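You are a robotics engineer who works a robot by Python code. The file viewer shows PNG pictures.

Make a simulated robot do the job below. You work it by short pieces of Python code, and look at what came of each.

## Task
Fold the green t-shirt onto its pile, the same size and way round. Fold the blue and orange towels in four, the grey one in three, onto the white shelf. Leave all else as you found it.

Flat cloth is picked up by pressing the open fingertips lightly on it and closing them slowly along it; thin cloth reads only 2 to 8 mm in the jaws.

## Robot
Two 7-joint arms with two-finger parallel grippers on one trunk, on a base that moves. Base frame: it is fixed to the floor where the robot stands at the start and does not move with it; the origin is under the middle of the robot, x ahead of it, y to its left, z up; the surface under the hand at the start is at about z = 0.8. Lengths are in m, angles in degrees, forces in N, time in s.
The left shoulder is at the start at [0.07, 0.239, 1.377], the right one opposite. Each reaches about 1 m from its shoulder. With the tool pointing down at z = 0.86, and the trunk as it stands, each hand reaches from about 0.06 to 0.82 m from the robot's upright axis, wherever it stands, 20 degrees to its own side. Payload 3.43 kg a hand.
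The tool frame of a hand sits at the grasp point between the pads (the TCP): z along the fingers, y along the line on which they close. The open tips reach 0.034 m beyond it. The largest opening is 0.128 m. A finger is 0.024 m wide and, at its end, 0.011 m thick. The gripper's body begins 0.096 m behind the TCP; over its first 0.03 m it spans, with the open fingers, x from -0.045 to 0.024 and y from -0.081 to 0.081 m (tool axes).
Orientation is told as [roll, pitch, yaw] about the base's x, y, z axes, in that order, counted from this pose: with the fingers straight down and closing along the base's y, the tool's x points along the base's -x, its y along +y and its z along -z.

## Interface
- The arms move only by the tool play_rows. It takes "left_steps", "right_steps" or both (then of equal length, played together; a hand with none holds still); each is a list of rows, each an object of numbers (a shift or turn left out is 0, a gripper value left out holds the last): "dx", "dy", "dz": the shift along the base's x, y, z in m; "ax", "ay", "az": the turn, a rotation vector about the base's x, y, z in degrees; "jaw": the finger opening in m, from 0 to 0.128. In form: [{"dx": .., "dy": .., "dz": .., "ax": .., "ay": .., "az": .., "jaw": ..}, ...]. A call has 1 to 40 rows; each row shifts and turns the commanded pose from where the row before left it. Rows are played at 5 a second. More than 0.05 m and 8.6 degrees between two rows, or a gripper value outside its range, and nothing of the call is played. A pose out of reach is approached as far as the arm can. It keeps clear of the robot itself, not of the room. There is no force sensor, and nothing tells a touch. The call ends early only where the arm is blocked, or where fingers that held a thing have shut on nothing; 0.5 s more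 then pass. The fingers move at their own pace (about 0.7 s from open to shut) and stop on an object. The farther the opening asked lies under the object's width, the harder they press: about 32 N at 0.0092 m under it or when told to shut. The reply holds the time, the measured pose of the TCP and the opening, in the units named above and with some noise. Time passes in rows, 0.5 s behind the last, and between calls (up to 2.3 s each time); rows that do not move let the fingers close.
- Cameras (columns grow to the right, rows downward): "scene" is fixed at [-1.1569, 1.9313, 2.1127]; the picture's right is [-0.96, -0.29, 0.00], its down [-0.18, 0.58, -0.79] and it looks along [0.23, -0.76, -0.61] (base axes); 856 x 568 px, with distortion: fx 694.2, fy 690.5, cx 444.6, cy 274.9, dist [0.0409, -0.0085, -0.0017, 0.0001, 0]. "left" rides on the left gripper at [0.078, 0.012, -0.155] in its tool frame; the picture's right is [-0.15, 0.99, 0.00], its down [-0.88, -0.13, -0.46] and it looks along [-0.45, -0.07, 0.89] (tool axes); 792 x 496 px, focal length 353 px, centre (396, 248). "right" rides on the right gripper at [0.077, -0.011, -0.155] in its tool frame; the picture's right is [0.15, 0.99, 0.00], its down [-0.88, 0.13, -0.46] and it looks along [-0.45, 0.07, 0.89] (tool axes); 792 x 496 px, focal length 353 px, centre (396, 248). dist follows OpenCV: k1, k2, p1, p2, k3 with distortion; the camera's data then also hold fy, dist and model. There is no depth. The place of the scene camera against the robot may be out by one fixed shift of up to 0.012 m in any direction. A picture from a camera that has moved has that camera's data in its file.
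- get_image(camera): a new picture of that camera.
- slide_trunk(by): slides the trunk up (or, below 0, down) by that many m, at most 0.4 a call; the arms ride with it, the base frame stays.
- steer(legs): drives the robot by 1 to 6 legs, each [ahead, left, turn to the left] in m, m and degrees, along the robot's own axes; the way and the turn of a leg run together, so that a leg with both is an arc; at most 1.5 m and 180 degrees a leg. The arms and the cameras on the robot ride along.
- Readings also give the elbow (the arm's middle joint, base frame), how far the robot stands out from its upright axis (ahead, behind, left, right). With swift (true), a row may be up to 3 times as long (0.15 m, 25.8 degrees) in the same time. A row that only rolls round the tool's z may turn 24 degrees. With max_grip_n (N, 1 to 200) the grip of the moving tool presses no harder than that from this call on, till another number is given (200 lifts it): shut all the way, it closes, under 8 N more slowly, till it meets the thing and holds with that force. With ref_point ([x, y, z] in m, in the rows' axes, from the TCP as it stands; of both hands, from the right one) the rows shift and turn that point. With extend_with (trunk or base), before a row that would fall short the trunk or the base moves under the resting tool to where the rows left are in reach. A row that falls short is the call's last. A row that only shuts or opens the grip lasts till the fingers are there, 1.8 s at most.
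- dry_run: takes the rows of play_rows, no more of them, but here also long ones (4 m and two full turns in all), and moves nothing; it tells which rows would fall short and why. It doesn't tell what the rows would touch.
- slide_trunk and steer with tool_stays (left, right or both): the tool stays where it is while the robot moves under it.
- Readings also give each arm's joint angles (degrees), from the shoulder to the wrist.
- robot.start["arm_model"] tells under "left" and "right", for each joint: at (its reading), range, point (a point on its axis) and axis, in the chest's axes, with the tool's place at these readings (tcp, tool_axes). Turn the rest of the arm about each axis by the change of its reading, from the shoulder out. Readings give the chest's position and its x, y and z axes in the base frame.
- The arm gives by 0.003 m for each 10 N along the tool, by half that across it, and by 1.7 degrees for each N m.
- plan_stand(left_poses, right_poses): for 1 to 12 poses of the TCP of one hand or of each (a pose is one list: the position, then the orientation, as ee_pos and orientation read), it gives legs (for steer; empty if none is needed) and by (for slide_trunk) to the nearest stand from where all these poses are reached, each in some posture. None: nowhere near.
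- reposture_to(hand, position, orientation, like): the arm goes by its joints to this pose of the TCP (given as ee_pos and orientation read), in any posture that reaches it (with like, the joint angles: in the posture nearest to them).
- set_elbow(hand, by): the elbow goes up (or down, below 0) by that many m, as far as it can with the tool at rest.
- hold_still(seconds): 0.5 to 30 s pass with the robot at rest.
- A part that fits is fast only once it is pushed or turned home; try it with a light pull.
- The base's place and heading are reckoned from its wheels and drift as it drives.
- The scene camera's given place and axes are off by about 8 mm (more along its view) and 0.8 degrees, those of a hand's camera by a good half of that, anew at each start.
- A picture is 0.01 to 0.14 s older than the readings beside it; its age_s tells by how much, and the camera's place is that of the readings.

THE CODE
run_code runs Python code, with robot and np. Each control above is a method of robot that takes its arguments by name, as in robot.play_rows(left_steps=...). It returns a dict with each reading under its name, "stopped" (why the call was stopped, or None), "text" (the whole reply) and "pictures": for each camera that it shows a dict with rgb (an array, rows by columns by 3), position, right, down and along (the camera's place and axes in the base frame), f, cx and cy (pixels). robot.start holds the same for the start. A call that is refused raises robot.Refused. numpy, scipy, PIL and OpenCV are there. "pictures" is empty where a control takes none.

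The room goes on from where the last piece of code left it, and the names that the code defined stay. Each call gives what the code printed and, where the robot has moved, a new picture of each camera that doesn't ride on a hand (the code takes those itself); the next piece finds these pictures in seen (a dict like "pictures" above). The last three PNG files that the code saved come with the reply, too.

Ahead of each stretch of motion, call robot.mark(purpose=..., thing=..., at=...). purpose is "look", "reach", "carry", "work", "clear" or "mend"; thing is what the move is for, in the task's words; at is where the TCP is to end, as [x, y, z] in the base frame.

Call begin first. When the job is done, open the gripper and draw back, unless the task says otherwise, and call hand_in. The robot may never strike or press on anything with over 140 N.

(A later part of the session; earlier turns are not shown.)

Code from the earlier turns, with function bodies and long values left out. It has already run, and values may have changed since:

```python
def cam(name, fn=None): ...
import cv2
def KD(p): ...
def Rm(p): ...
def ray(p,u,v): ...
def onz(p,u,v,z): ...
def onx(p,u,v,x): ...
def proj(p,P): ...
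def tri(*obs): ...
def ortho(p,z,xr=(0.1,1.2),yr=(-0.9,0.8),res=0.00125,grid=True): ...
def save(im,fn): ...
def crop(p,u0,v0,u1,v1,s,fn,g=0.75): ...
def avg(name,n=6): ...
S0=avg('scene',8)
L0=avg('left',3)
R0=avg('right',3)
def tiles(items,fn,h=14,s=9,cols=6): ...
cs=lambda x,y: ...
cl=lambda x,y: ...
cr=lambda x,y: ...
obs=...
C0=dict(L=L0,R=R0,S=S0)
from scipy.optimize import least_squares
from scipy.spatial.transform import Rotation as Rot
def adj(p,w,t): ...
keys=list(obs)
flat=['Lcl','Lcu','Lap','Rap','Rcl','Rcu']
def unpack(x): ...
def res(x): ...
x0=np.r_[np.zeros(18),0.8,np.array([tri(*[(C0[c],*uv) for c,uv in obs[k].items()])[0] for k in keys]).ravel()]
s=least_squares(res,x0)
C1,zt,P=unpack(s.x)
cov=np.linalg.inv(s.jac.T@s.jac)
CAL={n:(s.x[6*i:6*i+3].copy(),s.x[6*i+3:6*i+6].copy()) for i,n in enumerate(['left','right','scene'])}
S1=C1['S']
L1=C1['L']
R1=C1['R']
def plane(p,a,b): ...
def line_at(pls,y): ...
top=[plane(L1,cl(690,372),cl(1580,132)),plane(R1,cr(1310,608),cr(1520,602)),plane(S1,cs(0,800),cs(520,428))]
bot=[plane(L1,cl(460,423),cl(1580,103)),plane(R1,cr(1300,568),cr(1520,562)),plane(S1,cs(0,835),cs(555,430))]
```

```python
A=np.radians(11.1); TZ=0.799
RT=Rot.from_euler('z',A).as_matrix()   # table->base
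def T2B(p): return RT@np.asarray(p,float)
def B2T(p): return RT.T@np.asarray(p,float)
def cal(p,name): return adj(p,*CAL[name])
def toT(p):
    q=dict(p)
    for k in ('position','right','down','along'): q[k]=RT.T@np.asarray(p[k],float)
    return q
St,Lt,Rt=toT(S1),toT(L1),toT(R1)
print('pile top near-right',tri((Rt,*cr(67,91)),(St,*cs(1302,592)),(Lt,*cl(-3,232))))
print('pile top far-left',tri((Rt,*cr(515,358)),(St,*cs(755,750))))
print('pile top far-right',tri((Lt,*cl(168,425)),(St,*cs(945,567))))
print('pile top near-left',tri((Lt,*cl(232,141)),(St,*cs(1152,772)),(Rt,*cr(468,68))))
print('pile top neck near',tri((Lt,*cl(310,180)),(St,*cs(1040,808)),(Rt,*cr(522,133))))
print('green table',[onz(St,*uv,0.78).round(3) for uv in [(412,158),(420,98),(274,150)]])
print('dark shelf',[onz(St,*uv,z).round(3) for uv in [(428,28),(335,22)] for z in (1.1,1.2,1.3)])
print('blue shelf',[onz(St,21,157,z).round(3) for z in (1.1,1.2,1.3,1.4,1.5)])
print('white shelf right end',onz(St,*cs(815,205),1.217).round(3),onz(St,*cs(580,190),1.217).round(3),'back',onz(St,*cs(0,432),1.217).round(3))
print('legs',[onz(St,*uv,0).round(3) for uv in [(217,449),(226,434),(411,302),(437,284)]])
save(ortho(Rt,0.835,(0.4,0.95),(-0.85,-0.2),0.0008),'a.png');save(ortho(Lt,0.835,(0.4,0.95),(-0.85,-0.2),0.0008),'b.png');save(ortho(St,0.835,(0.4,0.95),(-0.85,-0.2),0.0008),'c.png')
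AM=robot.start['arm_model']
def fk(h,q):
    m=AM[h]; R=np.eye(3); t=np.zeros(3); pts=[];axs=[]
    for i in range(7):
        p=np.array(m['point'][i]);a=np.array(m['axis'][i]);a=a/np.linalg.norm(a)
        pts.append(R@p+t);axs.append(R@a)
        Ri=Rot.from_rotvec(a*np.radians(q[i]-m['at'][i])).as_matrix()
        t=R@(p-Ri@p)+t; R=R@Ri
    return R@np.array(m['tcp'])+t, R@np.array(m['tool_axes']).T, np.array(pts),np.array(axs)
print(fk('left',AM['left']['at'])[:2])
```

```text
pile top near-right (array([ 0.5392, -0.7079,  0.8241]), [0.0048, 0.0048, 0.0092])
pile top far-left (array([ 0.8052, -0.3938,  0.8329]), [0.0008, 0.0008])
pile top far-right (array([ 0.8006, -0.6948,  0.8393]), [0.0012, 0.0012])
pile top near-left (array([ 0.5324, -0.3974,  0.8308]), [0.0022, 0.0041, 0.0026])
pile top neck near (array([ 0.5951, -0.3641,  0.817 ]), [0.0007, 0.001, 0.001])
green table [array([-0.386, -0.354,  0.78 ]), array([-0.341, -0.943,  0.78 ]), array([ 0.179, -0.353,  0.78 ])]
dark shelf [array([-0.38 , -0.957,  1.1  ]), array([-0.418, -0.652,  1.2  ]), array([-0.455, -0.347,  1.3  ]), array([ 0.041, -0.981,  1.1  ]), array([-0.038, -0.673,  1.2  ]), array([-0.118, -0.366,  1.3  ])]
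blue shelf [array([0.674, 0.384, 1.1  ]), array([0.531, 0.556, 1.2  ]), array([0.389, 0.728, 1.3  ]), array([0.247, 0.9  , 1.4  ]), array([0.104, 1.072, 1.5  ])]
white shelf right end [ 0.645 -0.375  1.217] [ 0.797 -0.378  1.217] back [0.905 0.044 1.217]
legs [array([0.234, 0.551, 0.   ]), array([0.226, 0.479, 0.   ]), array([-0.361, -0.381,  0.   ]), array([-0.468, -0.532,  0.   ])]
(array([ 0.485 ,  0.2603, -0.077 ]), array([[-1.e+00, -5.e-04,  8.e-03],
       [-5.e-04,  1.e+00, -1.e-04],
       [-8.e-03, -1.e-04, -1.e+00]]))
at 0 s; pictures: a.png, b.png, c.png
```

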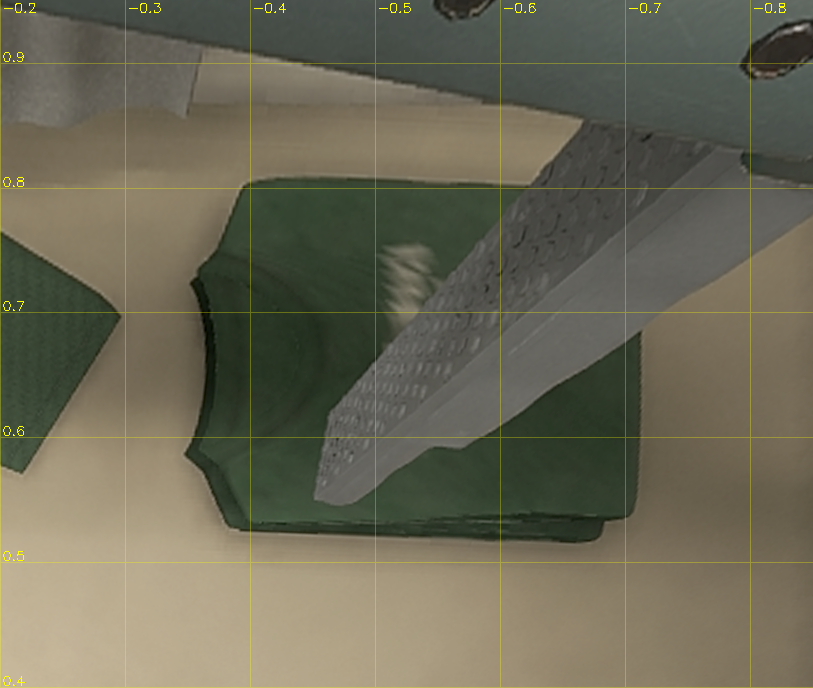

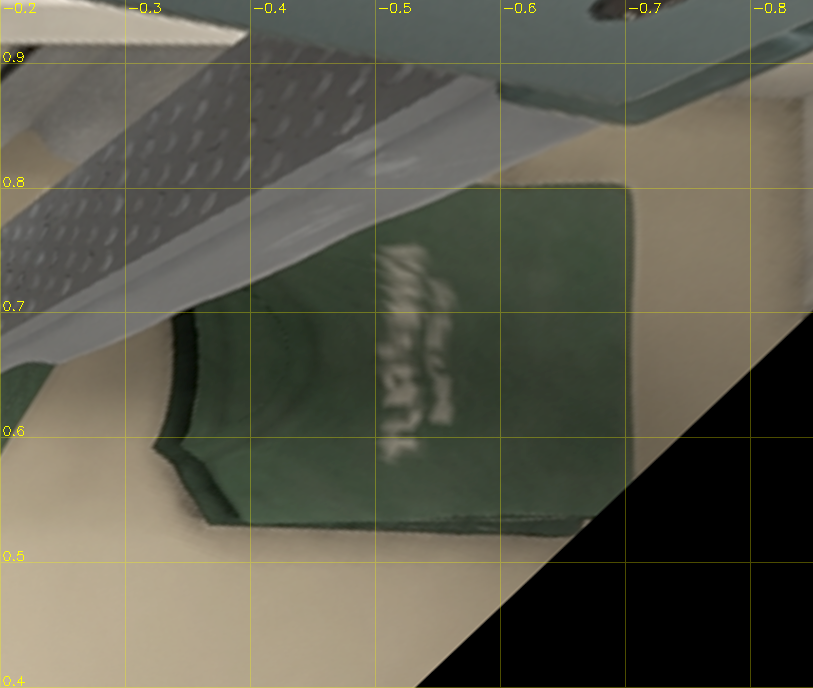

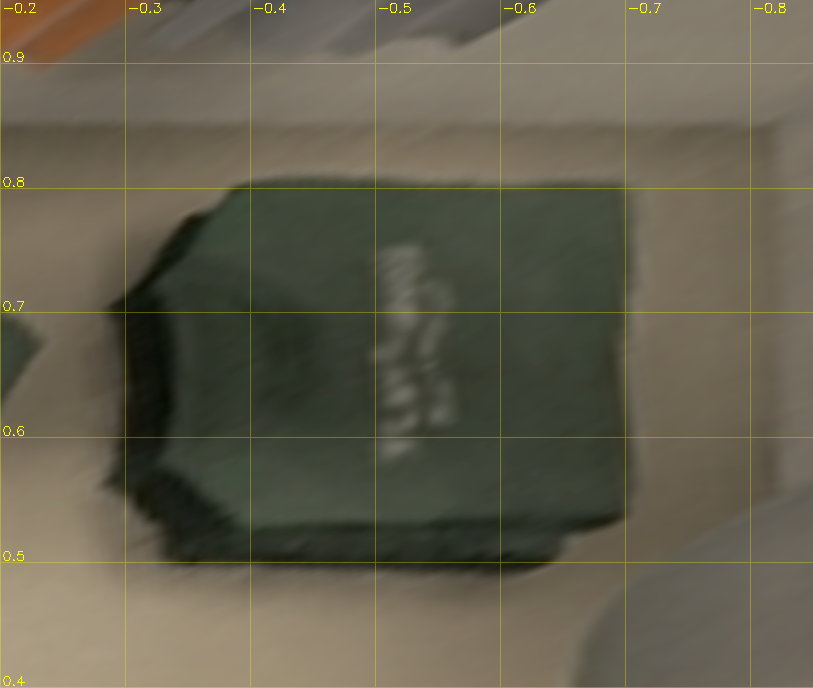

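```python
R00=np.diag([-1.,1,-1])
def ori(tilt=0,roll=0,yaw=0,spin=0):
    "table frame; spin about tool z first, tilt fingers forward, roll about u, yaw about z"
    return Rot.from_euler('z',yaw,degrees=True).as_matrix()@Rot.from_euler('x',roll,degrees=True).as_matrix()@Rot.from_euler('y',-tilt,degrees=True).as_matrix()@Rot.from_euler('z',spin,degrees=True).as_matrix()@R00
def ik(h,p,R,q0,n=60,mid=0.02):
    q=np.array(q0,float); rg=np.array(AM[h]['range'])
    for it in range(n):
        P,Rc,pts,axs=fk(h,q)
        e=np.r_[p-P,0.3*Rot.from_matrix(R@Rc.T).as_rotvec()]
        J=np.vstack([np.cross(axs,P-pts).T,0.3*axs.T])
        Ji=J.T@np.linalg.inv(J@J.T+1e-4*np.eye(6))
        x=(q-rg.mean(1))/(rg[:,1]-rg[:,0])*2
        dq=Ji@e+(np.eye(7)-Ji@J)@(-mid*x**3)*(it<n-10)
        m=np.abs(dq).max()
        if m>0.2:dq*=0.2/m
        q=np.clip(q+np.degrees(dq),rg[:,0]+2,rg[:,1]-2)
    P,Rc,pts,axs=fk(h,q)
    return q,np.linalg.norm(p-P),np.degrees(np.linalg.norm(Rot.from_matrix(R@Rc.T).as_rotvec())),pts
def trial(stand,cz,h,poses,q0=None):
    Rs=Rot.from_euler('z',stand[2],degrees=True).as_matrix(); o=np.array([stand[0],stand[1],cz])
    q=AM[h]['at'] if q0 is None else q0
    for tip,R in poses:
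        p=np.array(tip)-0.034*R[:,2]
        q,e,ea,pts=ik(h,Rs.T@(p-o),Rs.T@R,q)
        print(h,np.round(tip,2),'err %.3f %.1f'%(e,ea),np.round(q).astype(int),'elb',(Rs@pts[3]+o).round(2),'wr',(Rs@pts[5]+o).round(2))
    return q
for st,cz in [((-0.08,0.083,0),1.28)]:
    trial(st,cz,'left',[((0.69,0.42,0.8),ori(30)),((0.69,0.22,0.9),ori(30,20)),((0.69,0.02,0.81),ori(30,40)),((0.21,-0.13,0.8),ori(0)),((0.21,0.02,0.81),ori(0,-40)),((0.84,0.2,0.8),ori(48)),((0.22,0.2,0.82),ori(48))])
    trial(st,cz,'right',[((0.21,0.3,0.8),ori(0)),((0.21,0.15,0.81),ori(0,40)),((0.69,-0.26,0.8),ori(30)),((0.69,0.14,0.81),ori(30,-40)),((0.84,-0.03,0.8),ori(48)),((0.22,-0.03,0.82),ori(48))])
```

```text
left [0.69 0.42 0.8 ] err 0.000 0.0 [ 68  44 -93  80  52 -49  52] elb [0.29 0.59 1.16] wr [0.55 0.42 1.03]
left [0.69 0.22 0.9 ] err 0.000 0.0 [ 76  19 -93  83  42 -86  64] elb [0.39 0.43 1.18] wr [0.55 0.14 1.12]
left [0.69 0.02 0.81] err 0.191 10.8 [ 63 -21 -96   4  28 -74  45] elb [0.33 0.14 1.1 ] wr [0.61 0.03 0.96]
left [ 0.21 -0.13  0.8 ] err 1.303 119.7 [ 168   31   -5    4  118 -113 -170] elb [0.03 0.54 1.65] wr [0.1  0.72 1.93]
left [0.21 0.02 0.81] err 1.023 108.3 [ 168  -21  -20    4  102 -105 -170] elb [0.04 0.16 1.67] wr [0.11 0.04 1.98]
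left [0.84 0.2  0.8 ] err 1.262 151.6 [ 168  -21  -32    4   91  -93 -170] elb [0.04 0.15 1.67] wr [0.11 0.04 1.98]
left [0.22 0.2  0.82] err 1.073 154.8 [ 168  -21  -41    4   82  -96 -170] elb [0.04 0.15 1.67] wr [0.11 0.03 1.98]
right [0.21 0.3  0.8 ] err 0.000 0.0 [  73  -19 -112   99 -109   77  -57] elb [0.36 0.01 1.16] wr [0.21 0.3  1.07]
right [0.21 0.15 0.81] err 0.000 0.0 [  54   31 -106  133 -150   51  -67] elb [ 0.29 -0.35  1.05] wr [ 0.21 -0.02  1.02]
right [ 0.69 -0.26  0.8 ] err 0.000 0.0 [  79   42 -113   80 -124   40 -119] elb [ 0.31 -0.42  1.21] wr [ 0.55 -0.26  1.03]
right [0.69 0.14 0.81] err 0.154 10.0 [  65  -21 -111   10 -136   77 -131] elb [0.33 0.02 1.1 ] wr [0.61 0.17 0.97]
right [ 0.84 -0.03  0.8 ] err 1.242 74.0 [ 168  -21  -37    4  -65  113 -170] elb [0.04 0.01 1.67] wr [0.11 0.13 1.98]
right [ 0.22 -0.03  0.82] err 1.121 36.4 [ 168  -21  -76    4 -103   88 -170] elb [0.06 0.03 1.66] wr [0.12 0.14 1.97]
at 0 s; pictures: none, as the robot has not moved
```

```python
import time
_AMc={h:(np.array(AM[h]['point']),np.array(AM[h]['axis'])/np.linalg.norm(AM[h]['axis'],axis=1)[:,None],np.array(AM[h]['at']),np.array(AM[h]['tcp']),np.array(AM[h]['tool_axes']).T) for h in AM}
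def _K(a): return np.array([[0,-a[2],a[1]],[a[2],0,-a[0]],[-a[1],a[0],0]])
_KK={h:[(_K(a),_K(a)@_K(a)) for a in _AMc[h][1]] for h in AM}
def fk(h,q):
    P,Ax,at,tcp,ta=_AMc[h]; R=np.eye(3); t=np.zeros(3); pts=np.zeros((7,3));axs=np.zeros((7,3)); d=np.radians(np.asarray(q)-at);s=np.sin(d);c=1-np.cos(d);I=np.eye(3)
    for i in range(7):
        pts[i]=R@P[i]+t;axs[i]=R@Ax[i]
        R=R@(I+s[i]*_KK[h][i][0]+c[i]*_KK[h][i][1]); t=pts[i]-R@P[i]
    return R@tcp+t,R@ta,pts,axs
def segd(a,b,c,d):
    t=np.linspace(0,1,8)[:,None]; P=a+(b-a)*t;Q=c+(d-c)*t
    return np.linalg.norm(P[:,None]-Q[None],axis=2).min()
def solve(stand,cz,h,tip,R,q0=None):
    Rs=Rot.from_euler('z',stand[2],degrees=True).as_matrix(); o=np.array([stand[0],stand[1],cz])
    p=np.array(tip)-0.034*R[:,2]
    seed={'left':[70,30,-90,90,50,-60,50],'right':[70,30,-100,90,-120,60,-100]}[h] if q0 is None else q0
    q,e,ea,pts=ik(h,Rs.T@(p-o),Rs.T@R,seed,n=35,mid=0.05)
    rg=np.array(AM[h]['range']); mg=np.minimum(q-rg[:,0],rg[:,1]-q); mg[3]-=10
    ch=np.array([pts[1],pts[3],pts[5]])@Rs.T+o
    return q,(mg.min() if e<0.003 and ea<1 else -50-100*e),np.vstack([ch,p])
def evalst(stand,cz,pairs,verbose=False):
    m=99;dm=9
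    for l,r in pairs:
        ql,ml,cl_=solve(stand,cz,'left',*l); qr,mr,cr_=solve(stand,cz,'right',*r)
        d=min(segd(cl_[i],cl_[i+1],cr_[j],cr_[j+1]) for i in range(3) for j in range(3))
        m=min(m,ml,mr);dm=min(dm,d)
        if verbose: print(ql.round(),qr.round(),'elb',cl_[1].round(2),cr_[1].round(2),round(d,2))
    return round(m,1),round(dm,3)
farA=[((0.69,0.42,0.8),ori(25)),((0.69,0.03,0.81),ori(25,35))]
nearA=[((0.21,0.3,0.8),ori(0)),((0.21,0.15,0.81),ori(0,40))]
t0=time.time()
for nm,pairs in [('Lfar',list(zip(farA,nearA))),('Rfar',list(zip(nearA,farA)))]:
  for st in [(0,0.083,0),(-0.04,0.083,0),(-0.05,0.083,-15),(-0.05,0.083,-30),(-0.05,0.083,15),(-0.05,0.083,30),(-0.05,0.2,0),(-0.05,0.2,-15),(-0.05,0.2,15),(0,0.15,0)]:
    print(nm,st,[evalst(st,cz,pairs) for cz in (1.2,1.28,1.37)])
print(time.time()-t0)
```

```text
Lfar (0, 0.083, 0) [(np.float64(-57.7), np.float64(0.179)), (np.float64(-6.8), np.float64(0.214)), (np.float64(-53.0), np.float64(0.264))]
Lfar (-0.04, 0.083, 0) [(np.float64(-54.2), np.float64(0.18)), (np.float64(-3.5), np.float64(0.217)), (np.float64(-57.2), np.float64(0.252))]
Lfar (-0.05, 0.083, -15) [(np.float64(-58.0), np.float64(0.227)), (np.float64(-55.6), np.float64(0.255)), (np.float64(-53.6), np.float64(0.287))]
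Lfar (-0.05, 0.083, -30) [(np.float64(-66.6), np.float64(0.262)), (np.float64(-63.1), np.float64(0.302)), (np.float64(-60.2), np.float64(0.337))]
Lfar (-0.05, 0.083, 15) [(np.float64(-73.1), np.float64(0.198)), (np.float64(-73.7), np.float64(0.213)), (np.float64(-86.9), np.float64(0.228))]
Lfar (-0.05, 0.083, 30) [(np.float64(-90.0), np.float64(0.176)), (np.float64(-93.9), np.float64(0.175)), (np.float64(-102.2), np.float64(0.154))]
Lfar (-0.05, 0.2, 0) [(np.float64(-79.5), np.float64(0.248)), (np.float64(-73.3), np.float64(0.277)), (np.float64(-75.2), np.float64(0.307))]
Lfar (-0.05, 0.2, -15) [(np.float64(-50.5), np.float64(0.214)), (np.float64(-59.3), np.float64(0.255)), (np.float64(-58.0), np.float64(0.281))]
Lfar (-0.05, 0.2, 15) [(np.float64(-93.3), np.float64(0.261)), (np.float64(-99.2), np.float64(0.274)), (np.float64(-100.3), np.float64(0.281))]
Lfar (0, 0.15, 0) [(np.float64(-62.4), np.float64(0.202)), (np.float64(-60.6), np.float64(0.244)), (np.float64(-65.9), np.float64(0.29))]
Rfar (0, 0.083, 0) [(np.float64(-72.3), np.float64(0.253)), (np.float64(-74.3), np.float64(0.295)), (np.float64(-75.6), np.float64(0.336))]
Rfar (-0.04, 0.083, 0) [(np.float64(-74.1), np.float64(0.26)), (np.float64(-85.7), np.float64(0.294)), (np.float64(-79.3), np.float64(0.329))]
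Rfar (-0.05, 0.083, -15) [(np.float64(-96.3), np.float64(0.264)), (np.float64(-96.5), np.float64(0.28)), (np.float64(-103.6), np.float64(0.273))]
Rfar (-0.05, 0.083, -30) [(np.float64(-107.4), np.float64(0.23)), (np.float64(-110.4), np.float64(0.22)), (np.float64(-115.8), np.float64(0.207))]
Rfar (-0.05, 0.083, 15) [(np.float64(-53.2), np.float64(0.224)), (np.float64(-56.1), np.float64(0.244)), (np.float64(-61.4), np.float64(0.267))]
Rfar (-0.05, 0.083, 30) [(np.float64(-55.2), np.float64(0.262)), (np.float64(-54.4), np.float64(0.313)), (np.float64(-52.5), np.float64(0.283))]
Rfar (-0.05, 0.2, 0) [(np.float64(-54.8), np.float64(0.207)), (np.float64(-57.4), np.float64(0.233)), (np.float64(-64.0), np.float64(0.238))]
Rfar (-0.05, 0.2, -15) [(np.float64(-77.0), np.float64(0.201)), (np.float64(-78.5), np.float64(0.22)), (np.float64(-91.3), np.float64(0.224))]
Rfar (-0.05, 0.2, 15) [(np.float64(-58.0), np.float64(0.274)), (np.float64(-57.6), np.float64(0.288)), (np.float64(-56.6), np.float64(0.28))]
Rfar (0, 0.15, 0) [(np.float64(-60.7), np.float64(0.217)), (np.float64(-61.0), np.float64(0.266)), (np.float64(-67.8), np.float64(0.293))]
1.9369239807128906
at 0 s; pictures: none, as the robot has not moved
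```

```python
def bestsolve(stand,cz,h,tip,R):
    seeds={'left':[[70,30,-90,90,50,-60,50],[60,0,-60,80,30,-60,30],[90,0,-120,80,90,-80,60]],'right':[[70,30,-100,90,-120,60,-100],[60,0,-60,80,-150,60,-100],[90,0,-120,80,-90,80,-100]]}[h]
    return max((solve(stand,cz,h,tip,R,s) for s in seeds),key=lambda r:r[1])
for st in [(0,0.083,0),(-0.04,0.083,0),(0,0.12,-10),(0,0.15,-15),(0,0.2,-25)]:
  for cz in (1.25,1.33):
    print(st,cz)
    for h,ps in (('left',farA),('right',nearA)):
        for p in ps:
            q,m,ch=bestsolve(st,cz,h,*p); print('  ',h,q.round(),round(m,1),ch[1].round(2))
```

```text
(0, 0.083, 0) 1.25
   left [ 43.  46. -51.  97.  44. -75.  41.] 37.0 [0.3  0.61 1.03]
   left [  68.  -14.  -97.   54.   39. -100.   65.] 9.2 [0.44 0.19 1.1 ]
   right [  54.  -19. -100.  107. -121.  102.  -54.] 3.8 [0.38 0.01 1.02]
   right [  21.   29.  -79.  142. -152.   77.  -87.] -52.3 [ 0.21 -0.34  0.89]
(0, 0.083, 0) 1.33
   left [ 38.  42. -52.  89.  39. -67.  39.] 44.8 [0.29 0.59 1.08]
   left [ 60. -18. -96.  40.  31. -91.  61.] 4.8 [0.41 0.16 1.13]
   right [  45.  -16. -103.  100. -132.   99.  -62.] 7.1 [ 0.34 -0.01  1.04]
   right [  14.   32.  -78.  134. -155.   64.  -96.] 0.3 [ 0.17 -0.35  0.96]
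(-0.04, 0.083, 0) 1.25
   left [ 64.  47. -82.  89.  54. -61.  48.] 45.4 [0.31 0.62 1.12]
   left [ 68. -18. -95.  41.  37. -94.  57.] 5.1 [0.39 0.16 1.1 ]
   right [  56.  -17.  -98.  104. -120.  100.  -59.] 6.1 [ 0.36 -0.    1.03]
   right [  25.   30.  -76.  141. -146.   74.  -89.] -7.3 [ 0.2  -0.34  0.9 ]
(-0.04, 0.083, 0) 1.33
   left [ 58.  44. -83.  81.  50. -54.  48.] 53.5 [0.31 0.59 1.16]
   left [ 60. -21. -93.  18.  29. -80.  53.] -58.3 [0.36 0.14 1.14]
   right [  47.  -14. -101.   97. -130.   97.  -67.] 8.5 [ 0.32 -0.02  1.05]
   right [  19.   32.  -77.  131. -149.   63.  -97.] 3.4 [ 0.16 -0.35  0.97]
(0, 0.12, -10) 1.25
   left [ 34.  56. -46. 106.  43. -75.  50.] 28.3 [0.33 0.65 1.05]
   left [  79.   -9. -116.   60.   63.  -94.   79.] 14.4 [0.49 0.18 1.16]
   right [  54.  -21. -103.  109. -121.  102.  -59.] 2.0 [ 0.36 -0.    1.02]
   right [  26.   30.  -80.  142. -142.   74.  -95.] -50.7 [ 0.16 -0.34  0.91]
(0, 0.12, -10) 1.33
   left [ 29.  52. -48.  98.  37. -67.  49.] 36.1 [0.32 0.63 1.09]
   left [ 62. -10. -96.  47.  35. -96.  68.] 13.4 [0.45 0.18 1.13]
   right [  44.  -17. -106.  102. -133.   99.  -68.] 5.7 [ 0.32 -0.02  1.04]
   right [  20.   32.  -81.  132. -145.   63. -104.] 2.0 [ 0.12 -0.35  0.98]
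(0, 0.15, -15) 1.25
   left [ 29.  59. -43. 110.  42. -76.  56.] 24.3 [0.35 0.67 1.06]
   left [  80.   -6. -117.   60.   65.  -94.   81.] 16.7 [0.5  0.18 1.16]
   right [  54.  -21. -104.  113. -121.  102.  -61.] 2.3 [ 0.35 -0.    1.02]
   right [  29.   32.  -80.  142. -136.   72. -100.] -8.0 [ 0.13 -0.34  0.92]
(0, 0.15, -15) 1.33
   left [ 25.  55. -45. 102.  36. -68.  55.] 32.1 [0.34 0.66 1.1 ]
   left [ 62.  -8. -95.  47.  36. -97.  70.] 15.5 [0.46 0.18 1.13]
   right [  44.  -16. -107.  105. -133.  100.  -70.] 6.6 [ 0.3  -0.02  1.03]
   right [  23.   33.  -82.  131. -139.   62. -109.] 2.8 [ 0.1  -0.34  0.99]
(0, 0.2, -25) 1.25
   left [ 18.  67. -37. 116.  40. -75.  67.] 17.7 [0.4  0.71 1.09]
   left [  81.    0. -117.   61.   68.  -95.   85.] 20.0 [0.53 0.19 1.17]
   right [  54.  -20. -107.  117. -121.  102.  -67.] 2.8 [ 0.32 -0.02  1.02]
   right [  35.   33.  -81.  138. -124.   69. -111.] -4.2 [ 0.07 -0.32  0.95]
(0, 0.2, -25) 1.33
   left [ 15.  62. -40. 108.  33. -68.  67.] 25.6 [0.39 0.69 1.13]
   left [  71.   -3. -116.   49.   62.  -90.   81.] 19.6 [0.5  0.17 1.18]
   right [  44.  -15. -110.  109. -133.  100.  -76.] 7.5 [ 0.27 -0.03  1.03]
   right [  30.   34.  -85.  128. -127.   60. -121.] 6.2 [ 0.04 -0.32  1.01]
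at 0 s; pictures: none, as the robot has not moved
```

```python
def show(r):
    print('stopped',r['stopped'],'t',r['time_s'])
    for h in ('left','right'):
        p=np.array(r[h+'_ee_pos']); R=Rot.from_euler('xyz',r[h+'_orientation'],degrees=True).as_matrix()@R00
        print(h,'tipT',B2T(p+0.034*R[:,2]).round(4),'ori',r[h+'_orientation'],'gap',r[h+'_finger_gap'],'q',r[h+'_joint angles'],'elb',B2T(r[h+'_elbow']).round(2))
    b=r['robot x, y, heading']; print('baseT',B2T([b[0],b[1],0]).round(3)[:2],round(b[2]-11.1,1),'chest z',r['chest position'][2])
robot.mark(purpose='reach',thing='green t-shirt',at=list(T2B([0.69,0.42,0.83])))
r=robot.steer(legs=[[-0.0606,0.0792,11.1]]); show(r); print(r['text'])
r=robot.slide_trunk(by=-0.07); show(r)
last=r
La=cal(avg('left',2),'left'); Ra=cal(avg('right',2),'right')
save(ortho(toT(La),TZ,(0.1,1.0),(-0.5,0.7),0.001),'a.png');save(ortho(toT(Ra),TZ,(0.1,1.0),(-0.5,0.7),0.001),'b.png')
```

```text
stopped None t 2.0
left tipT [0.4445 0.3426 1.2607] ori [0.0, 0.1, 11.1] gap 0.128 q [110.4, 52.4, -90.0, 119.6, 108.8, -97.7, 68.6] elb [0.29 0.64 1.48]
right tipT [ 0.4463 -0.0808  1.2185] ori [0.0, 0.2, 11.1] gap 0.128 q [106.4, 39.9, -91.5, 120.5, -74.7, 91.4, -99.4] elb [ 0.35 -0.41  1.48]
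baseT [-0.052  0.084] -0.1 chest z 1.3766
time_s: 2.0
left_ee_pos: [0.3703, 0.4218, 1.2947]
left_orientation: [0.0, 0.1, 11.1]
left_finger_gap: 0.128
left_joint angles: [110.4, 52.4, -90.0, 119.6, 108.8, -97.7, 68.6]
left_elbow: [0.158, 0.685, 1.477]
right_ee_pos: [0.4536, 0.0067, 1.2525]
right_orientation: [0.0, 0.2, 11.1]
right_finger_gap: 0.128
right_joint angles: [106.4, 39.9, -91.5, 120.5, -74.7, 91.4, -99.4]
right_elbow: [0.425, -0.33, 1.475]
trunk travel left (down, up): [-0.857, 0.083]
robot x, y, heading: [-0.0669, 0.0723, 11.0]
stands out: [0.55, 0.3, 0.63, 0.56]
chest position: [-0.0599, 0.0713, 1.3766]
chest axes: [[0.9812, 0.1929, -0.005], [-0.1929, 0.9812, 0.0013], [0.0052, -0.0003, 1.0]]
stopped None t 3.4
left tipT [0.4433 0.3448 1.1915] ori [-0.1, 0.0, 11.2] gap 0.128 q [110.6, 52.3, -89.9, 119.5, 109.0, -97.7, 68.5] elb [0.29 0.64 1.41]
right tipT [ 0.4447 -0.078   1.1502] ori [0.0, 0.1, 11.1] gap 0.128 q [106.6, 39.9, -91.4, 120.4, -74.5, 91.5, -99.4] elb [ 0.35 -0.4   1.4 ]
baseT [-0.052  0.084] -0.1 chest z 1.3055
at 3 s; pictures: scene, a.png, b.png
```

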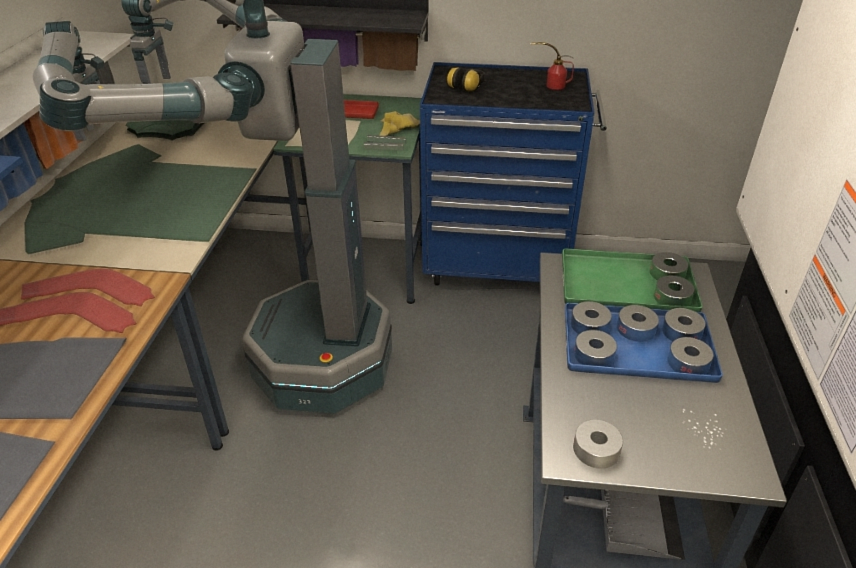

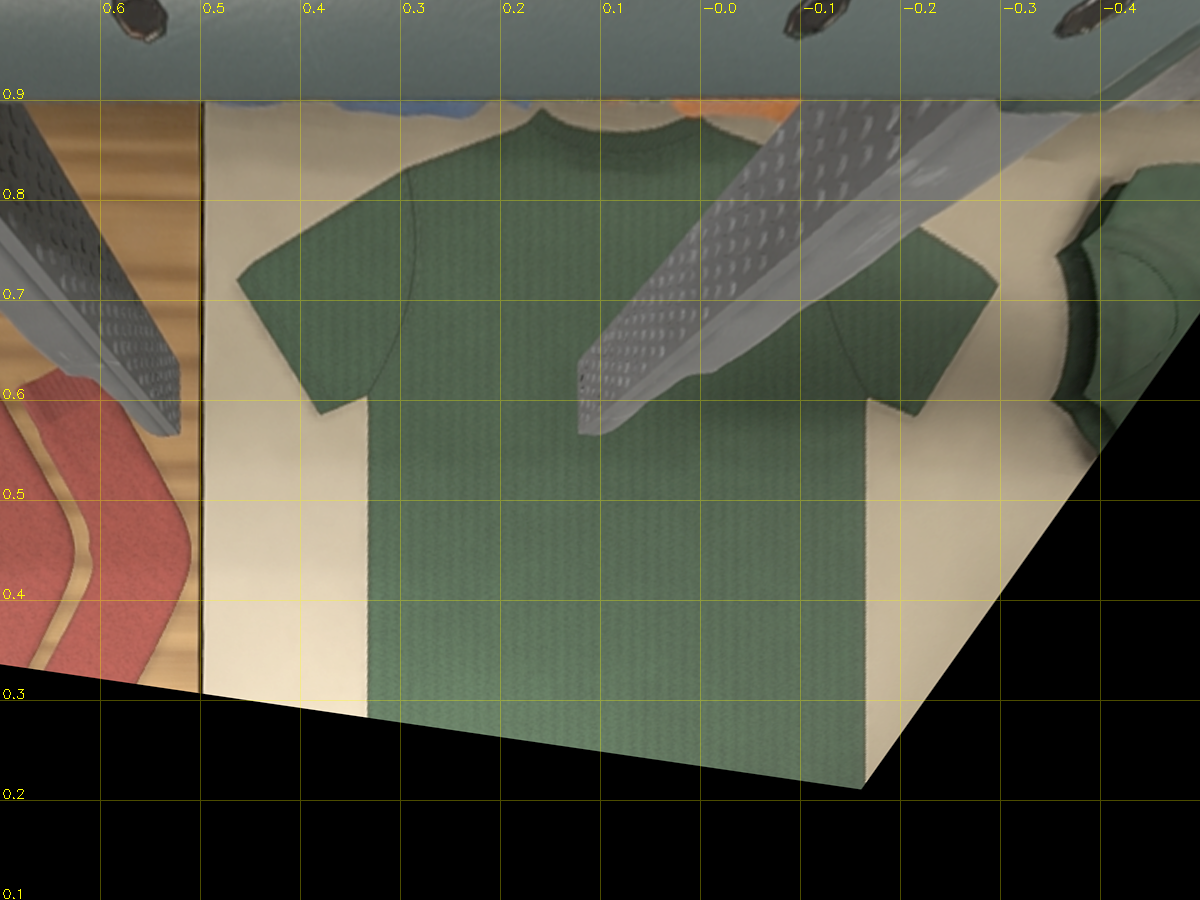

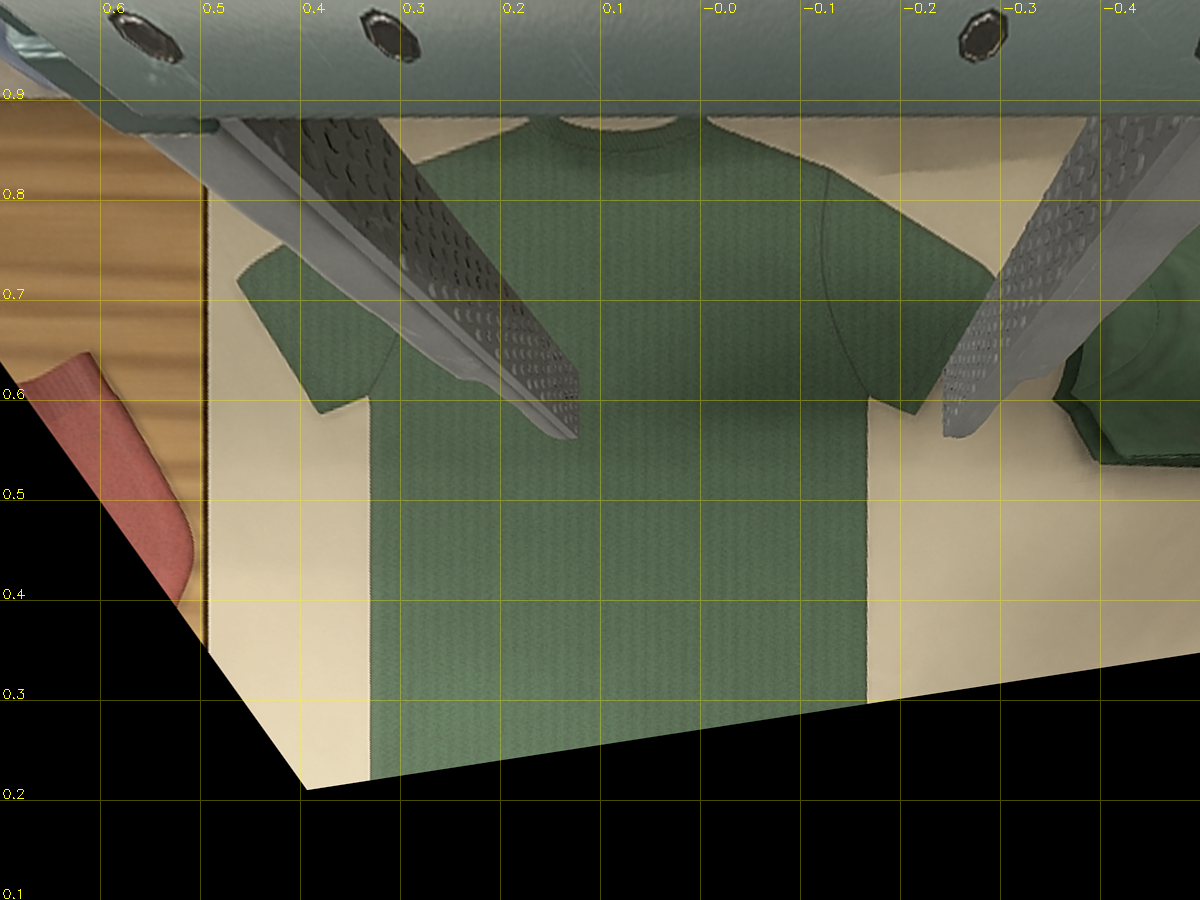

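```python
from scipy.spatial.transform import Slerp, RotationSpline
from scipy.interpolate import PchipInterpolator, CubicSpline
CMD={}
def meas(r,h):
    p=np.array(r[h+'_ee_pos']); R=Rot.from_euler('xyz',r[h+'_orientation'],degrees=True).as_matrix()@R00
    return (B2T(p+0.034*R[:,2]),RT.T@R,r[h+'_finger_gap'])
def sync(r,hs=('left','right')):
    for h in hs:
        m=meas(r,h); CMD[h]=(m[0],m[1],CMD[h][2] if h in CMD else m[2])
sync(last)
def P_(tip,R,jaw): return (np.array(tip,float),R,jaw)
def tcp(p): return T2B(p[0]-0.034*p[1][:,2])
def rows(start,poses):
    out=[];a=start
    for b in poses:
        d=tcp(b)-tcp(a); w=RT@Rot.from_matrix(b[1]@a[1].T).as_rotvec(degrees=True)
        out.append(dict(dx=float(d[0]),dy=float(d[1]),dz=float(d[2]),ax=float(w[0]),ay=float(w[1]),az=float(w[2]),jaw=float(np.clip(b[2],0,0.128))));a=b
    return out
def spl(keys,n,ts=None,ease=0.5):
    "n poses after keys[0], through keys"
    if ts is None:
        d=[max(np.linalg.norm(a[0]-b[0])/0.05,np.linalg.norm(Rot.from_matrix(b[1]@a[1].T).as_rotvec(degrees=True))/8.6,0.3) for a,b in zip(keys,keys[1:])]
        ts=np.r_[0,np.cumsum(d)]
    ts=np.array(ts,float);ts/=ts[-1]
    s=np.arange(1,n+1)/n; s=(1-ease)*s+ease*(3*s*s-2*s**3)
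    Pp=PchipInterpolator(ts,np.array([k[0] for k in keys]))(s)
    R0=keys[len(keys)//2][1]
    W=PchipInterpolator(ts,np.array([Rot.from_matrix(k[1]@R0.T).as_rotvec() for k in keys]))(s)
    J=np.interp(s,ts,[k[2] for k in keys])
    return [(Pp[i],Rot.from_rotvec(W[i]).as_matrix()@R0,float(J[i])) for i in range(n)]
def lim(start,poses):
    rs=rows(start,poses); return max(np.linalg.norm([r['dx'],r['dy'],r['dz']]) for r in rs)/0.05,max(np.linalg.norm([r['ax'],r['ay'],r['az']]) for r in rs)/8.6
def auto(kL=None,kR=None,nmin=2,f=0.95,tsL=None,tsR=None,ease=0.5,start=None):
    st=start or CMD
    for n in range(nmin,120):
        Lp=spl([st['left']]+kL,n,tsL,ease) if kL else None; Rp=spl([st['right']]+kR,n,tsR,ease) if kR else None
        if all(p is None or max(lim(st[h],p))<f for h,p in (('left',Lp),('right',Rp))): return Lp,Rp
def kw(Lp,Rp):
    k={}
    if Lp: k['left_steps']=rows(CMD['left'],Lp)
    if Rp: k['right_steps']=rows(CMD['right'],Rp)
    return k
def dry(Lp=None,Rp=None,step=1):
    f=lambda p: None if p is None else (p[step-1::step]+([p[-1]] if len(p)%step else []))
    r=robot.dry_run(**kw(f(Lp),f(Rp))); print(r['text']); return r
def play(Lp=None,Rp=None,quiet=False,**k):
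    global last
    n=len(Lp or Rp)
    for i in range(0,n,40):
        l=Lp[i:i+40] if Lp else None; r_=Rp[i:i+40] if Rp else None
        last=robot.play_rows(**kw(l,r_),**k)
        if l: CMD['left']=l[-1]
        if r_: CMD['right']=r_[-1]
        if last['stopped']: print(last['text']); break
    if not quiet:
        show(last)
        for h in CMD: print(' err',h,((meas(last,h)[0]-CMD[h][0])*1000).round(1),Rot.from_matrix(meas(last,h)[1]@CMD[h][1].T).as_rotvec(degrees=True).round(1))
    return last
def low(R,jaw):
    "height of the tip centre over the lowest finger corner"
    return abs(R[2,0])*0.012+abs(R[2,1])*(jaw/2+0.011)
def mark(purpose,thing,p): robot.mark(purpose=purpose,thing=thing,at=[float(round(x,3)) for x in tcp(p)])
def foldarc(p0,vend,H,o0,o1,n,zend=0.012,uend=None):
    out=[]
    for i in range(1,n+1):
        s=i/n; s=0.6*s+0.4*(3*s*s-2*s**3); th=np.pi*s; c=(1-np.cos(th))/2
        o=np.array(o0)+(np.array(o1)-np.array(o0))*c
        R=ori(*o); z1=TZ+low(ori(*o1),0)+zend
        out.append(P_([p0[0]+((uend or p0[0])-p0[0])*c,p0[1]+(vend-p0[1])*c,p0[2]+(z1-p0[2])*c+H*np.sin(th)],R,0))
    return out
W=0.045
gL=P_([0.69,0.395+W/2,TZ+0.035],ori(20),W); gR=P_([0.21,0.283+W/2,TZ+0.03],ori(-5),W)
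Lp,Rp=auto([P_([0.58,0.40,0.97],ori(15),0.07),gL],[P_([0.27,0.2,0.95],ori(-5),0.07),gR])
fL=foldarc([0.69,0.397,TZ],0.442-0.397,0.10,(20,0,0),(35,30,0),14); fR=foldarc([0.21,0.285,TZ],0.442-0.285,0.055,(-5,0,0),(-10,40,0),14)
print(len(Lp)); dry(Lp+fL,Rp+fR)
```

```text
15
every row is in reach
at 3 s; pictures: scene
```

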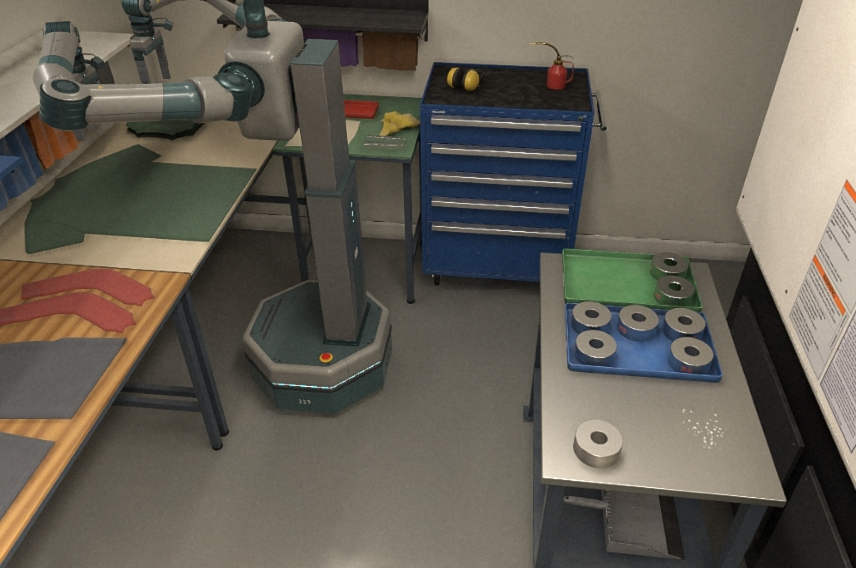

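```python
save(La['rgb'],'a.png'); crop(avg('scene',6),0,90,120,290,7,'b.png'); crop(L0,660,90,792,260,7,'c.png')
for z in (0.9,1.0,1.1,1.2): print(onz(Lt,755,153,z).round(3),onz(Lt,746,175,z).round(3))
print(onz(Lt,792,200,1.217).round(3))
for z in (1.1,1.15,1.2,1.3):
    P=onz(St,21,157,z); print(P.round(3),proj(Lt,P).round(),proj(toT(La),P).round(),proj(toT(Ra),P).round(),proj(Rt,P).round())
```

```text
[0.763 0.674 0.9  ] [0.797 0.664 0.9  ]
[0.709 0.586 1.   ] [0.736 0.578 1.   ]
[0.655 0.497 1.1  ] [0.676 0.491 1.1  ]
[0.601 0.409 1.2  ] [0.616 0.404 1.2  ]
[0.636 0.422 1.217]
[0.674 0.384 1.1  ] [[636. 206.]] [[460. 373.]] [[783. 458.]] [[969. 339.]]
[0.603 0.47  1.15 ] [[781. 116.]] [[564. 348.]] [[977. 473.]] [[1200.  313.]]
[0.531 0.556 1.2  ] [[1057.  -55.]] [[745. 304.]] [[1284.  497.]] [[1581.  269.]]
[0.389 0.728 1.3  ] [[ 8634. -4756.]] [[2649. -160.]] [[3159.  641.]] [[4445.  -57.]]
at 3 s; pictures: a.png, b.png, c.png
```

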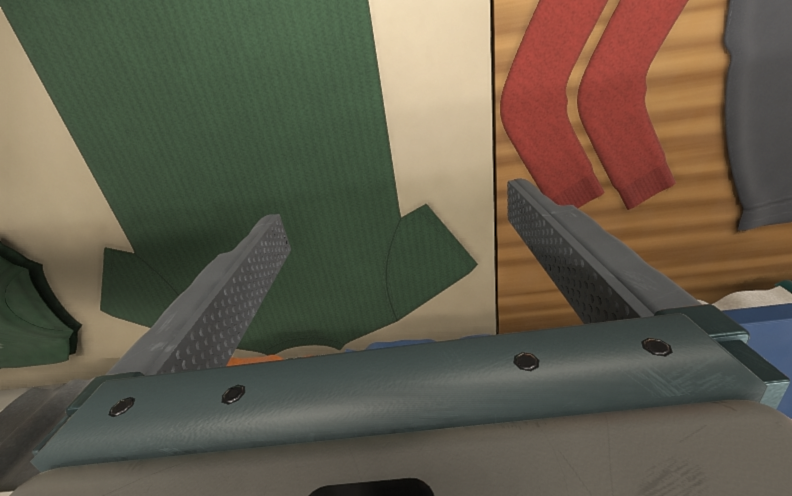

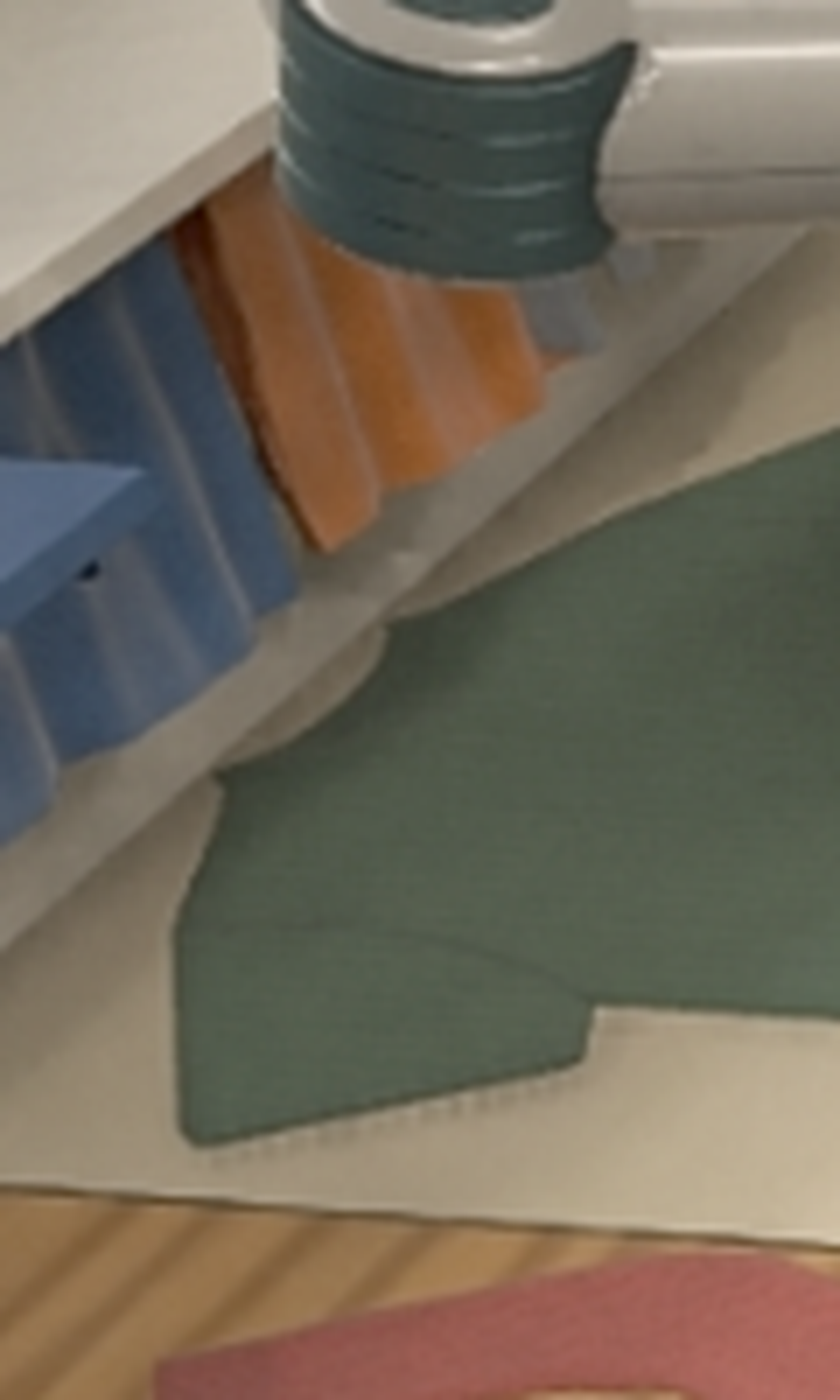

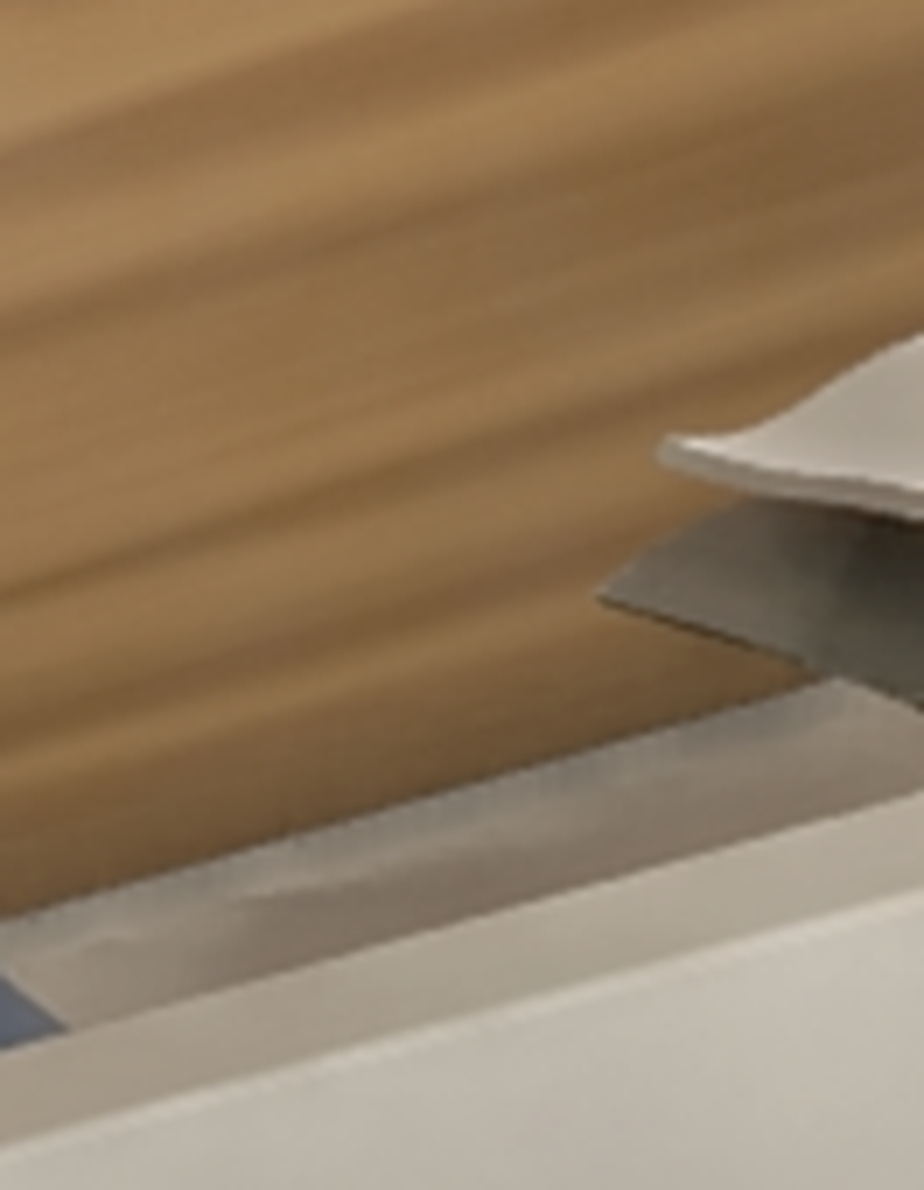

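```python
BOX={'white':([0.645,-0.38,1.195],[0.91,0.53,1.22]),'blue':([0.525,0.545,1.17],[0.91,1.5,1.205]),'table':([0.178,-0.9,0.76],[0.91,1.6,0.799]),'wall':([0.9,-1,0],[1.2,2,2.5]),'rwall':([-2,-1.2,0],[2,-0.895,2.5]),'dark':([-0.42,-0.9,1.15],[0.2,-0.64,1.25])}
def bd(P,b): return np.linalg.norm(np.maximum(0,np.maximum(np.array(b[0])-P,P-np.array(b[1]))),axis=-1)
def chest(r): return B2T(r['chest position']),RT.T@np.array(r['chest axes']).T
def clear(h,poses,r=None,q=None,verbose=False):
    r=r or last; o,Rs=chest(r); q=np.array(r[h+'_joint angles']) if q is None else q; best={}
    for i,(tip,R,j) in enumerate(poses):
        p=tip-0.034*R[:,2]; q,e,ea,pts=ik(h,Rs.T@(p-o),Rs.T@R,q,n=14,mid=0.02)
        ch=np.array([pts[1],pts[3],pts[5]])@Rs.T+o; t=np.linspace(0,1,8)[:,None]
        parts={'upper':(ch[0]+(ch[1]-ch[0])*t,0.065),'fore':(ch[1]+(ch[2]-ch[1])*t,0.06),'hand':(ch[2]+(p-0.12*R[:,2]-ch[2])*t,0.05),
          'body':(np.array([p+R@[x,y,z] for x in(-0.045,0.024) for y in(-0.081,0.081) for z in(-0.096,-0.13)]),0),'cam':((p+R@[0.078,0,-0.155])[None],0.03)}
        for n,(P,rad) in parts.items():
            for bn,b in BOX.items():
                d=bd(P,b).min()-rad
                if d<best.get((n,bn),(0.06,))[0]: best[(n,bn)]=(round(float(d),3),i)
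        if verbose: print(i,q.round(),round(e,3),ch[1].round(2),ch[2].round(2))
    print(h,'clear<6cm:',best,'end q',q.round(),'elb',ch[1].round(2))
    return q
Lp,Rp=auto([P_([0.54,0.385,0.94],ori(18),0.07),gL],[P_([0.27,0.2,0.95],ori(-5),0.07),gR])
clear('left',Lp+fL);clear('right',Rp+fR)
mark('reach','green t-shirt',gL)
play(Lp,Rp)
Lb=cal(cam('left','a.png'),'left'); Rb=cal(cam('right','b.png'),'right')
```

```text
left clear<6cm: {('fore', 'blue'): (0.013, 14), ('fore', 'white'): (0.027, 19), ('hand', 'white'): (0.037, 19)} end q [  68.  -10. -105.   55.   34.  -86.   70.] elb [0.4  0.22 1.14]
right clear<6cm: {} end q [  59.   28. -112.  129. -139.   41.  -71.] elb [ 0.35 -0.33  1.09]
stopped None t 8.2
left tipT [0.6886 0.4169 0.8341] ori [0.0, -20.1, 11.2] gap 0.044 q [77.2, 43.6, -103.2, 82.9, 66.0, -53.0, 50.3] elb [0.34 0.6  1.23]
right tipT [0.2088 0.3042 0.8283] ori [-0.1, 4.8, 11.0] gap 0.045 q [72.3, -19.5, -111.3, 100.4, -105.6, 76.1, -55.9] elb [0.39 0.02 1.18]
baseT [-0.052  0.084] 0.0 chest z 1.3062
 err left [-1.4 -0.6  0.1] [ 0.  -0.1  0.1]
 err right [-1.2 -1.3 -0.7] [-0.1 -0.2 -0.1]
at 8 s; pictures: scene, a.png, b.png
```

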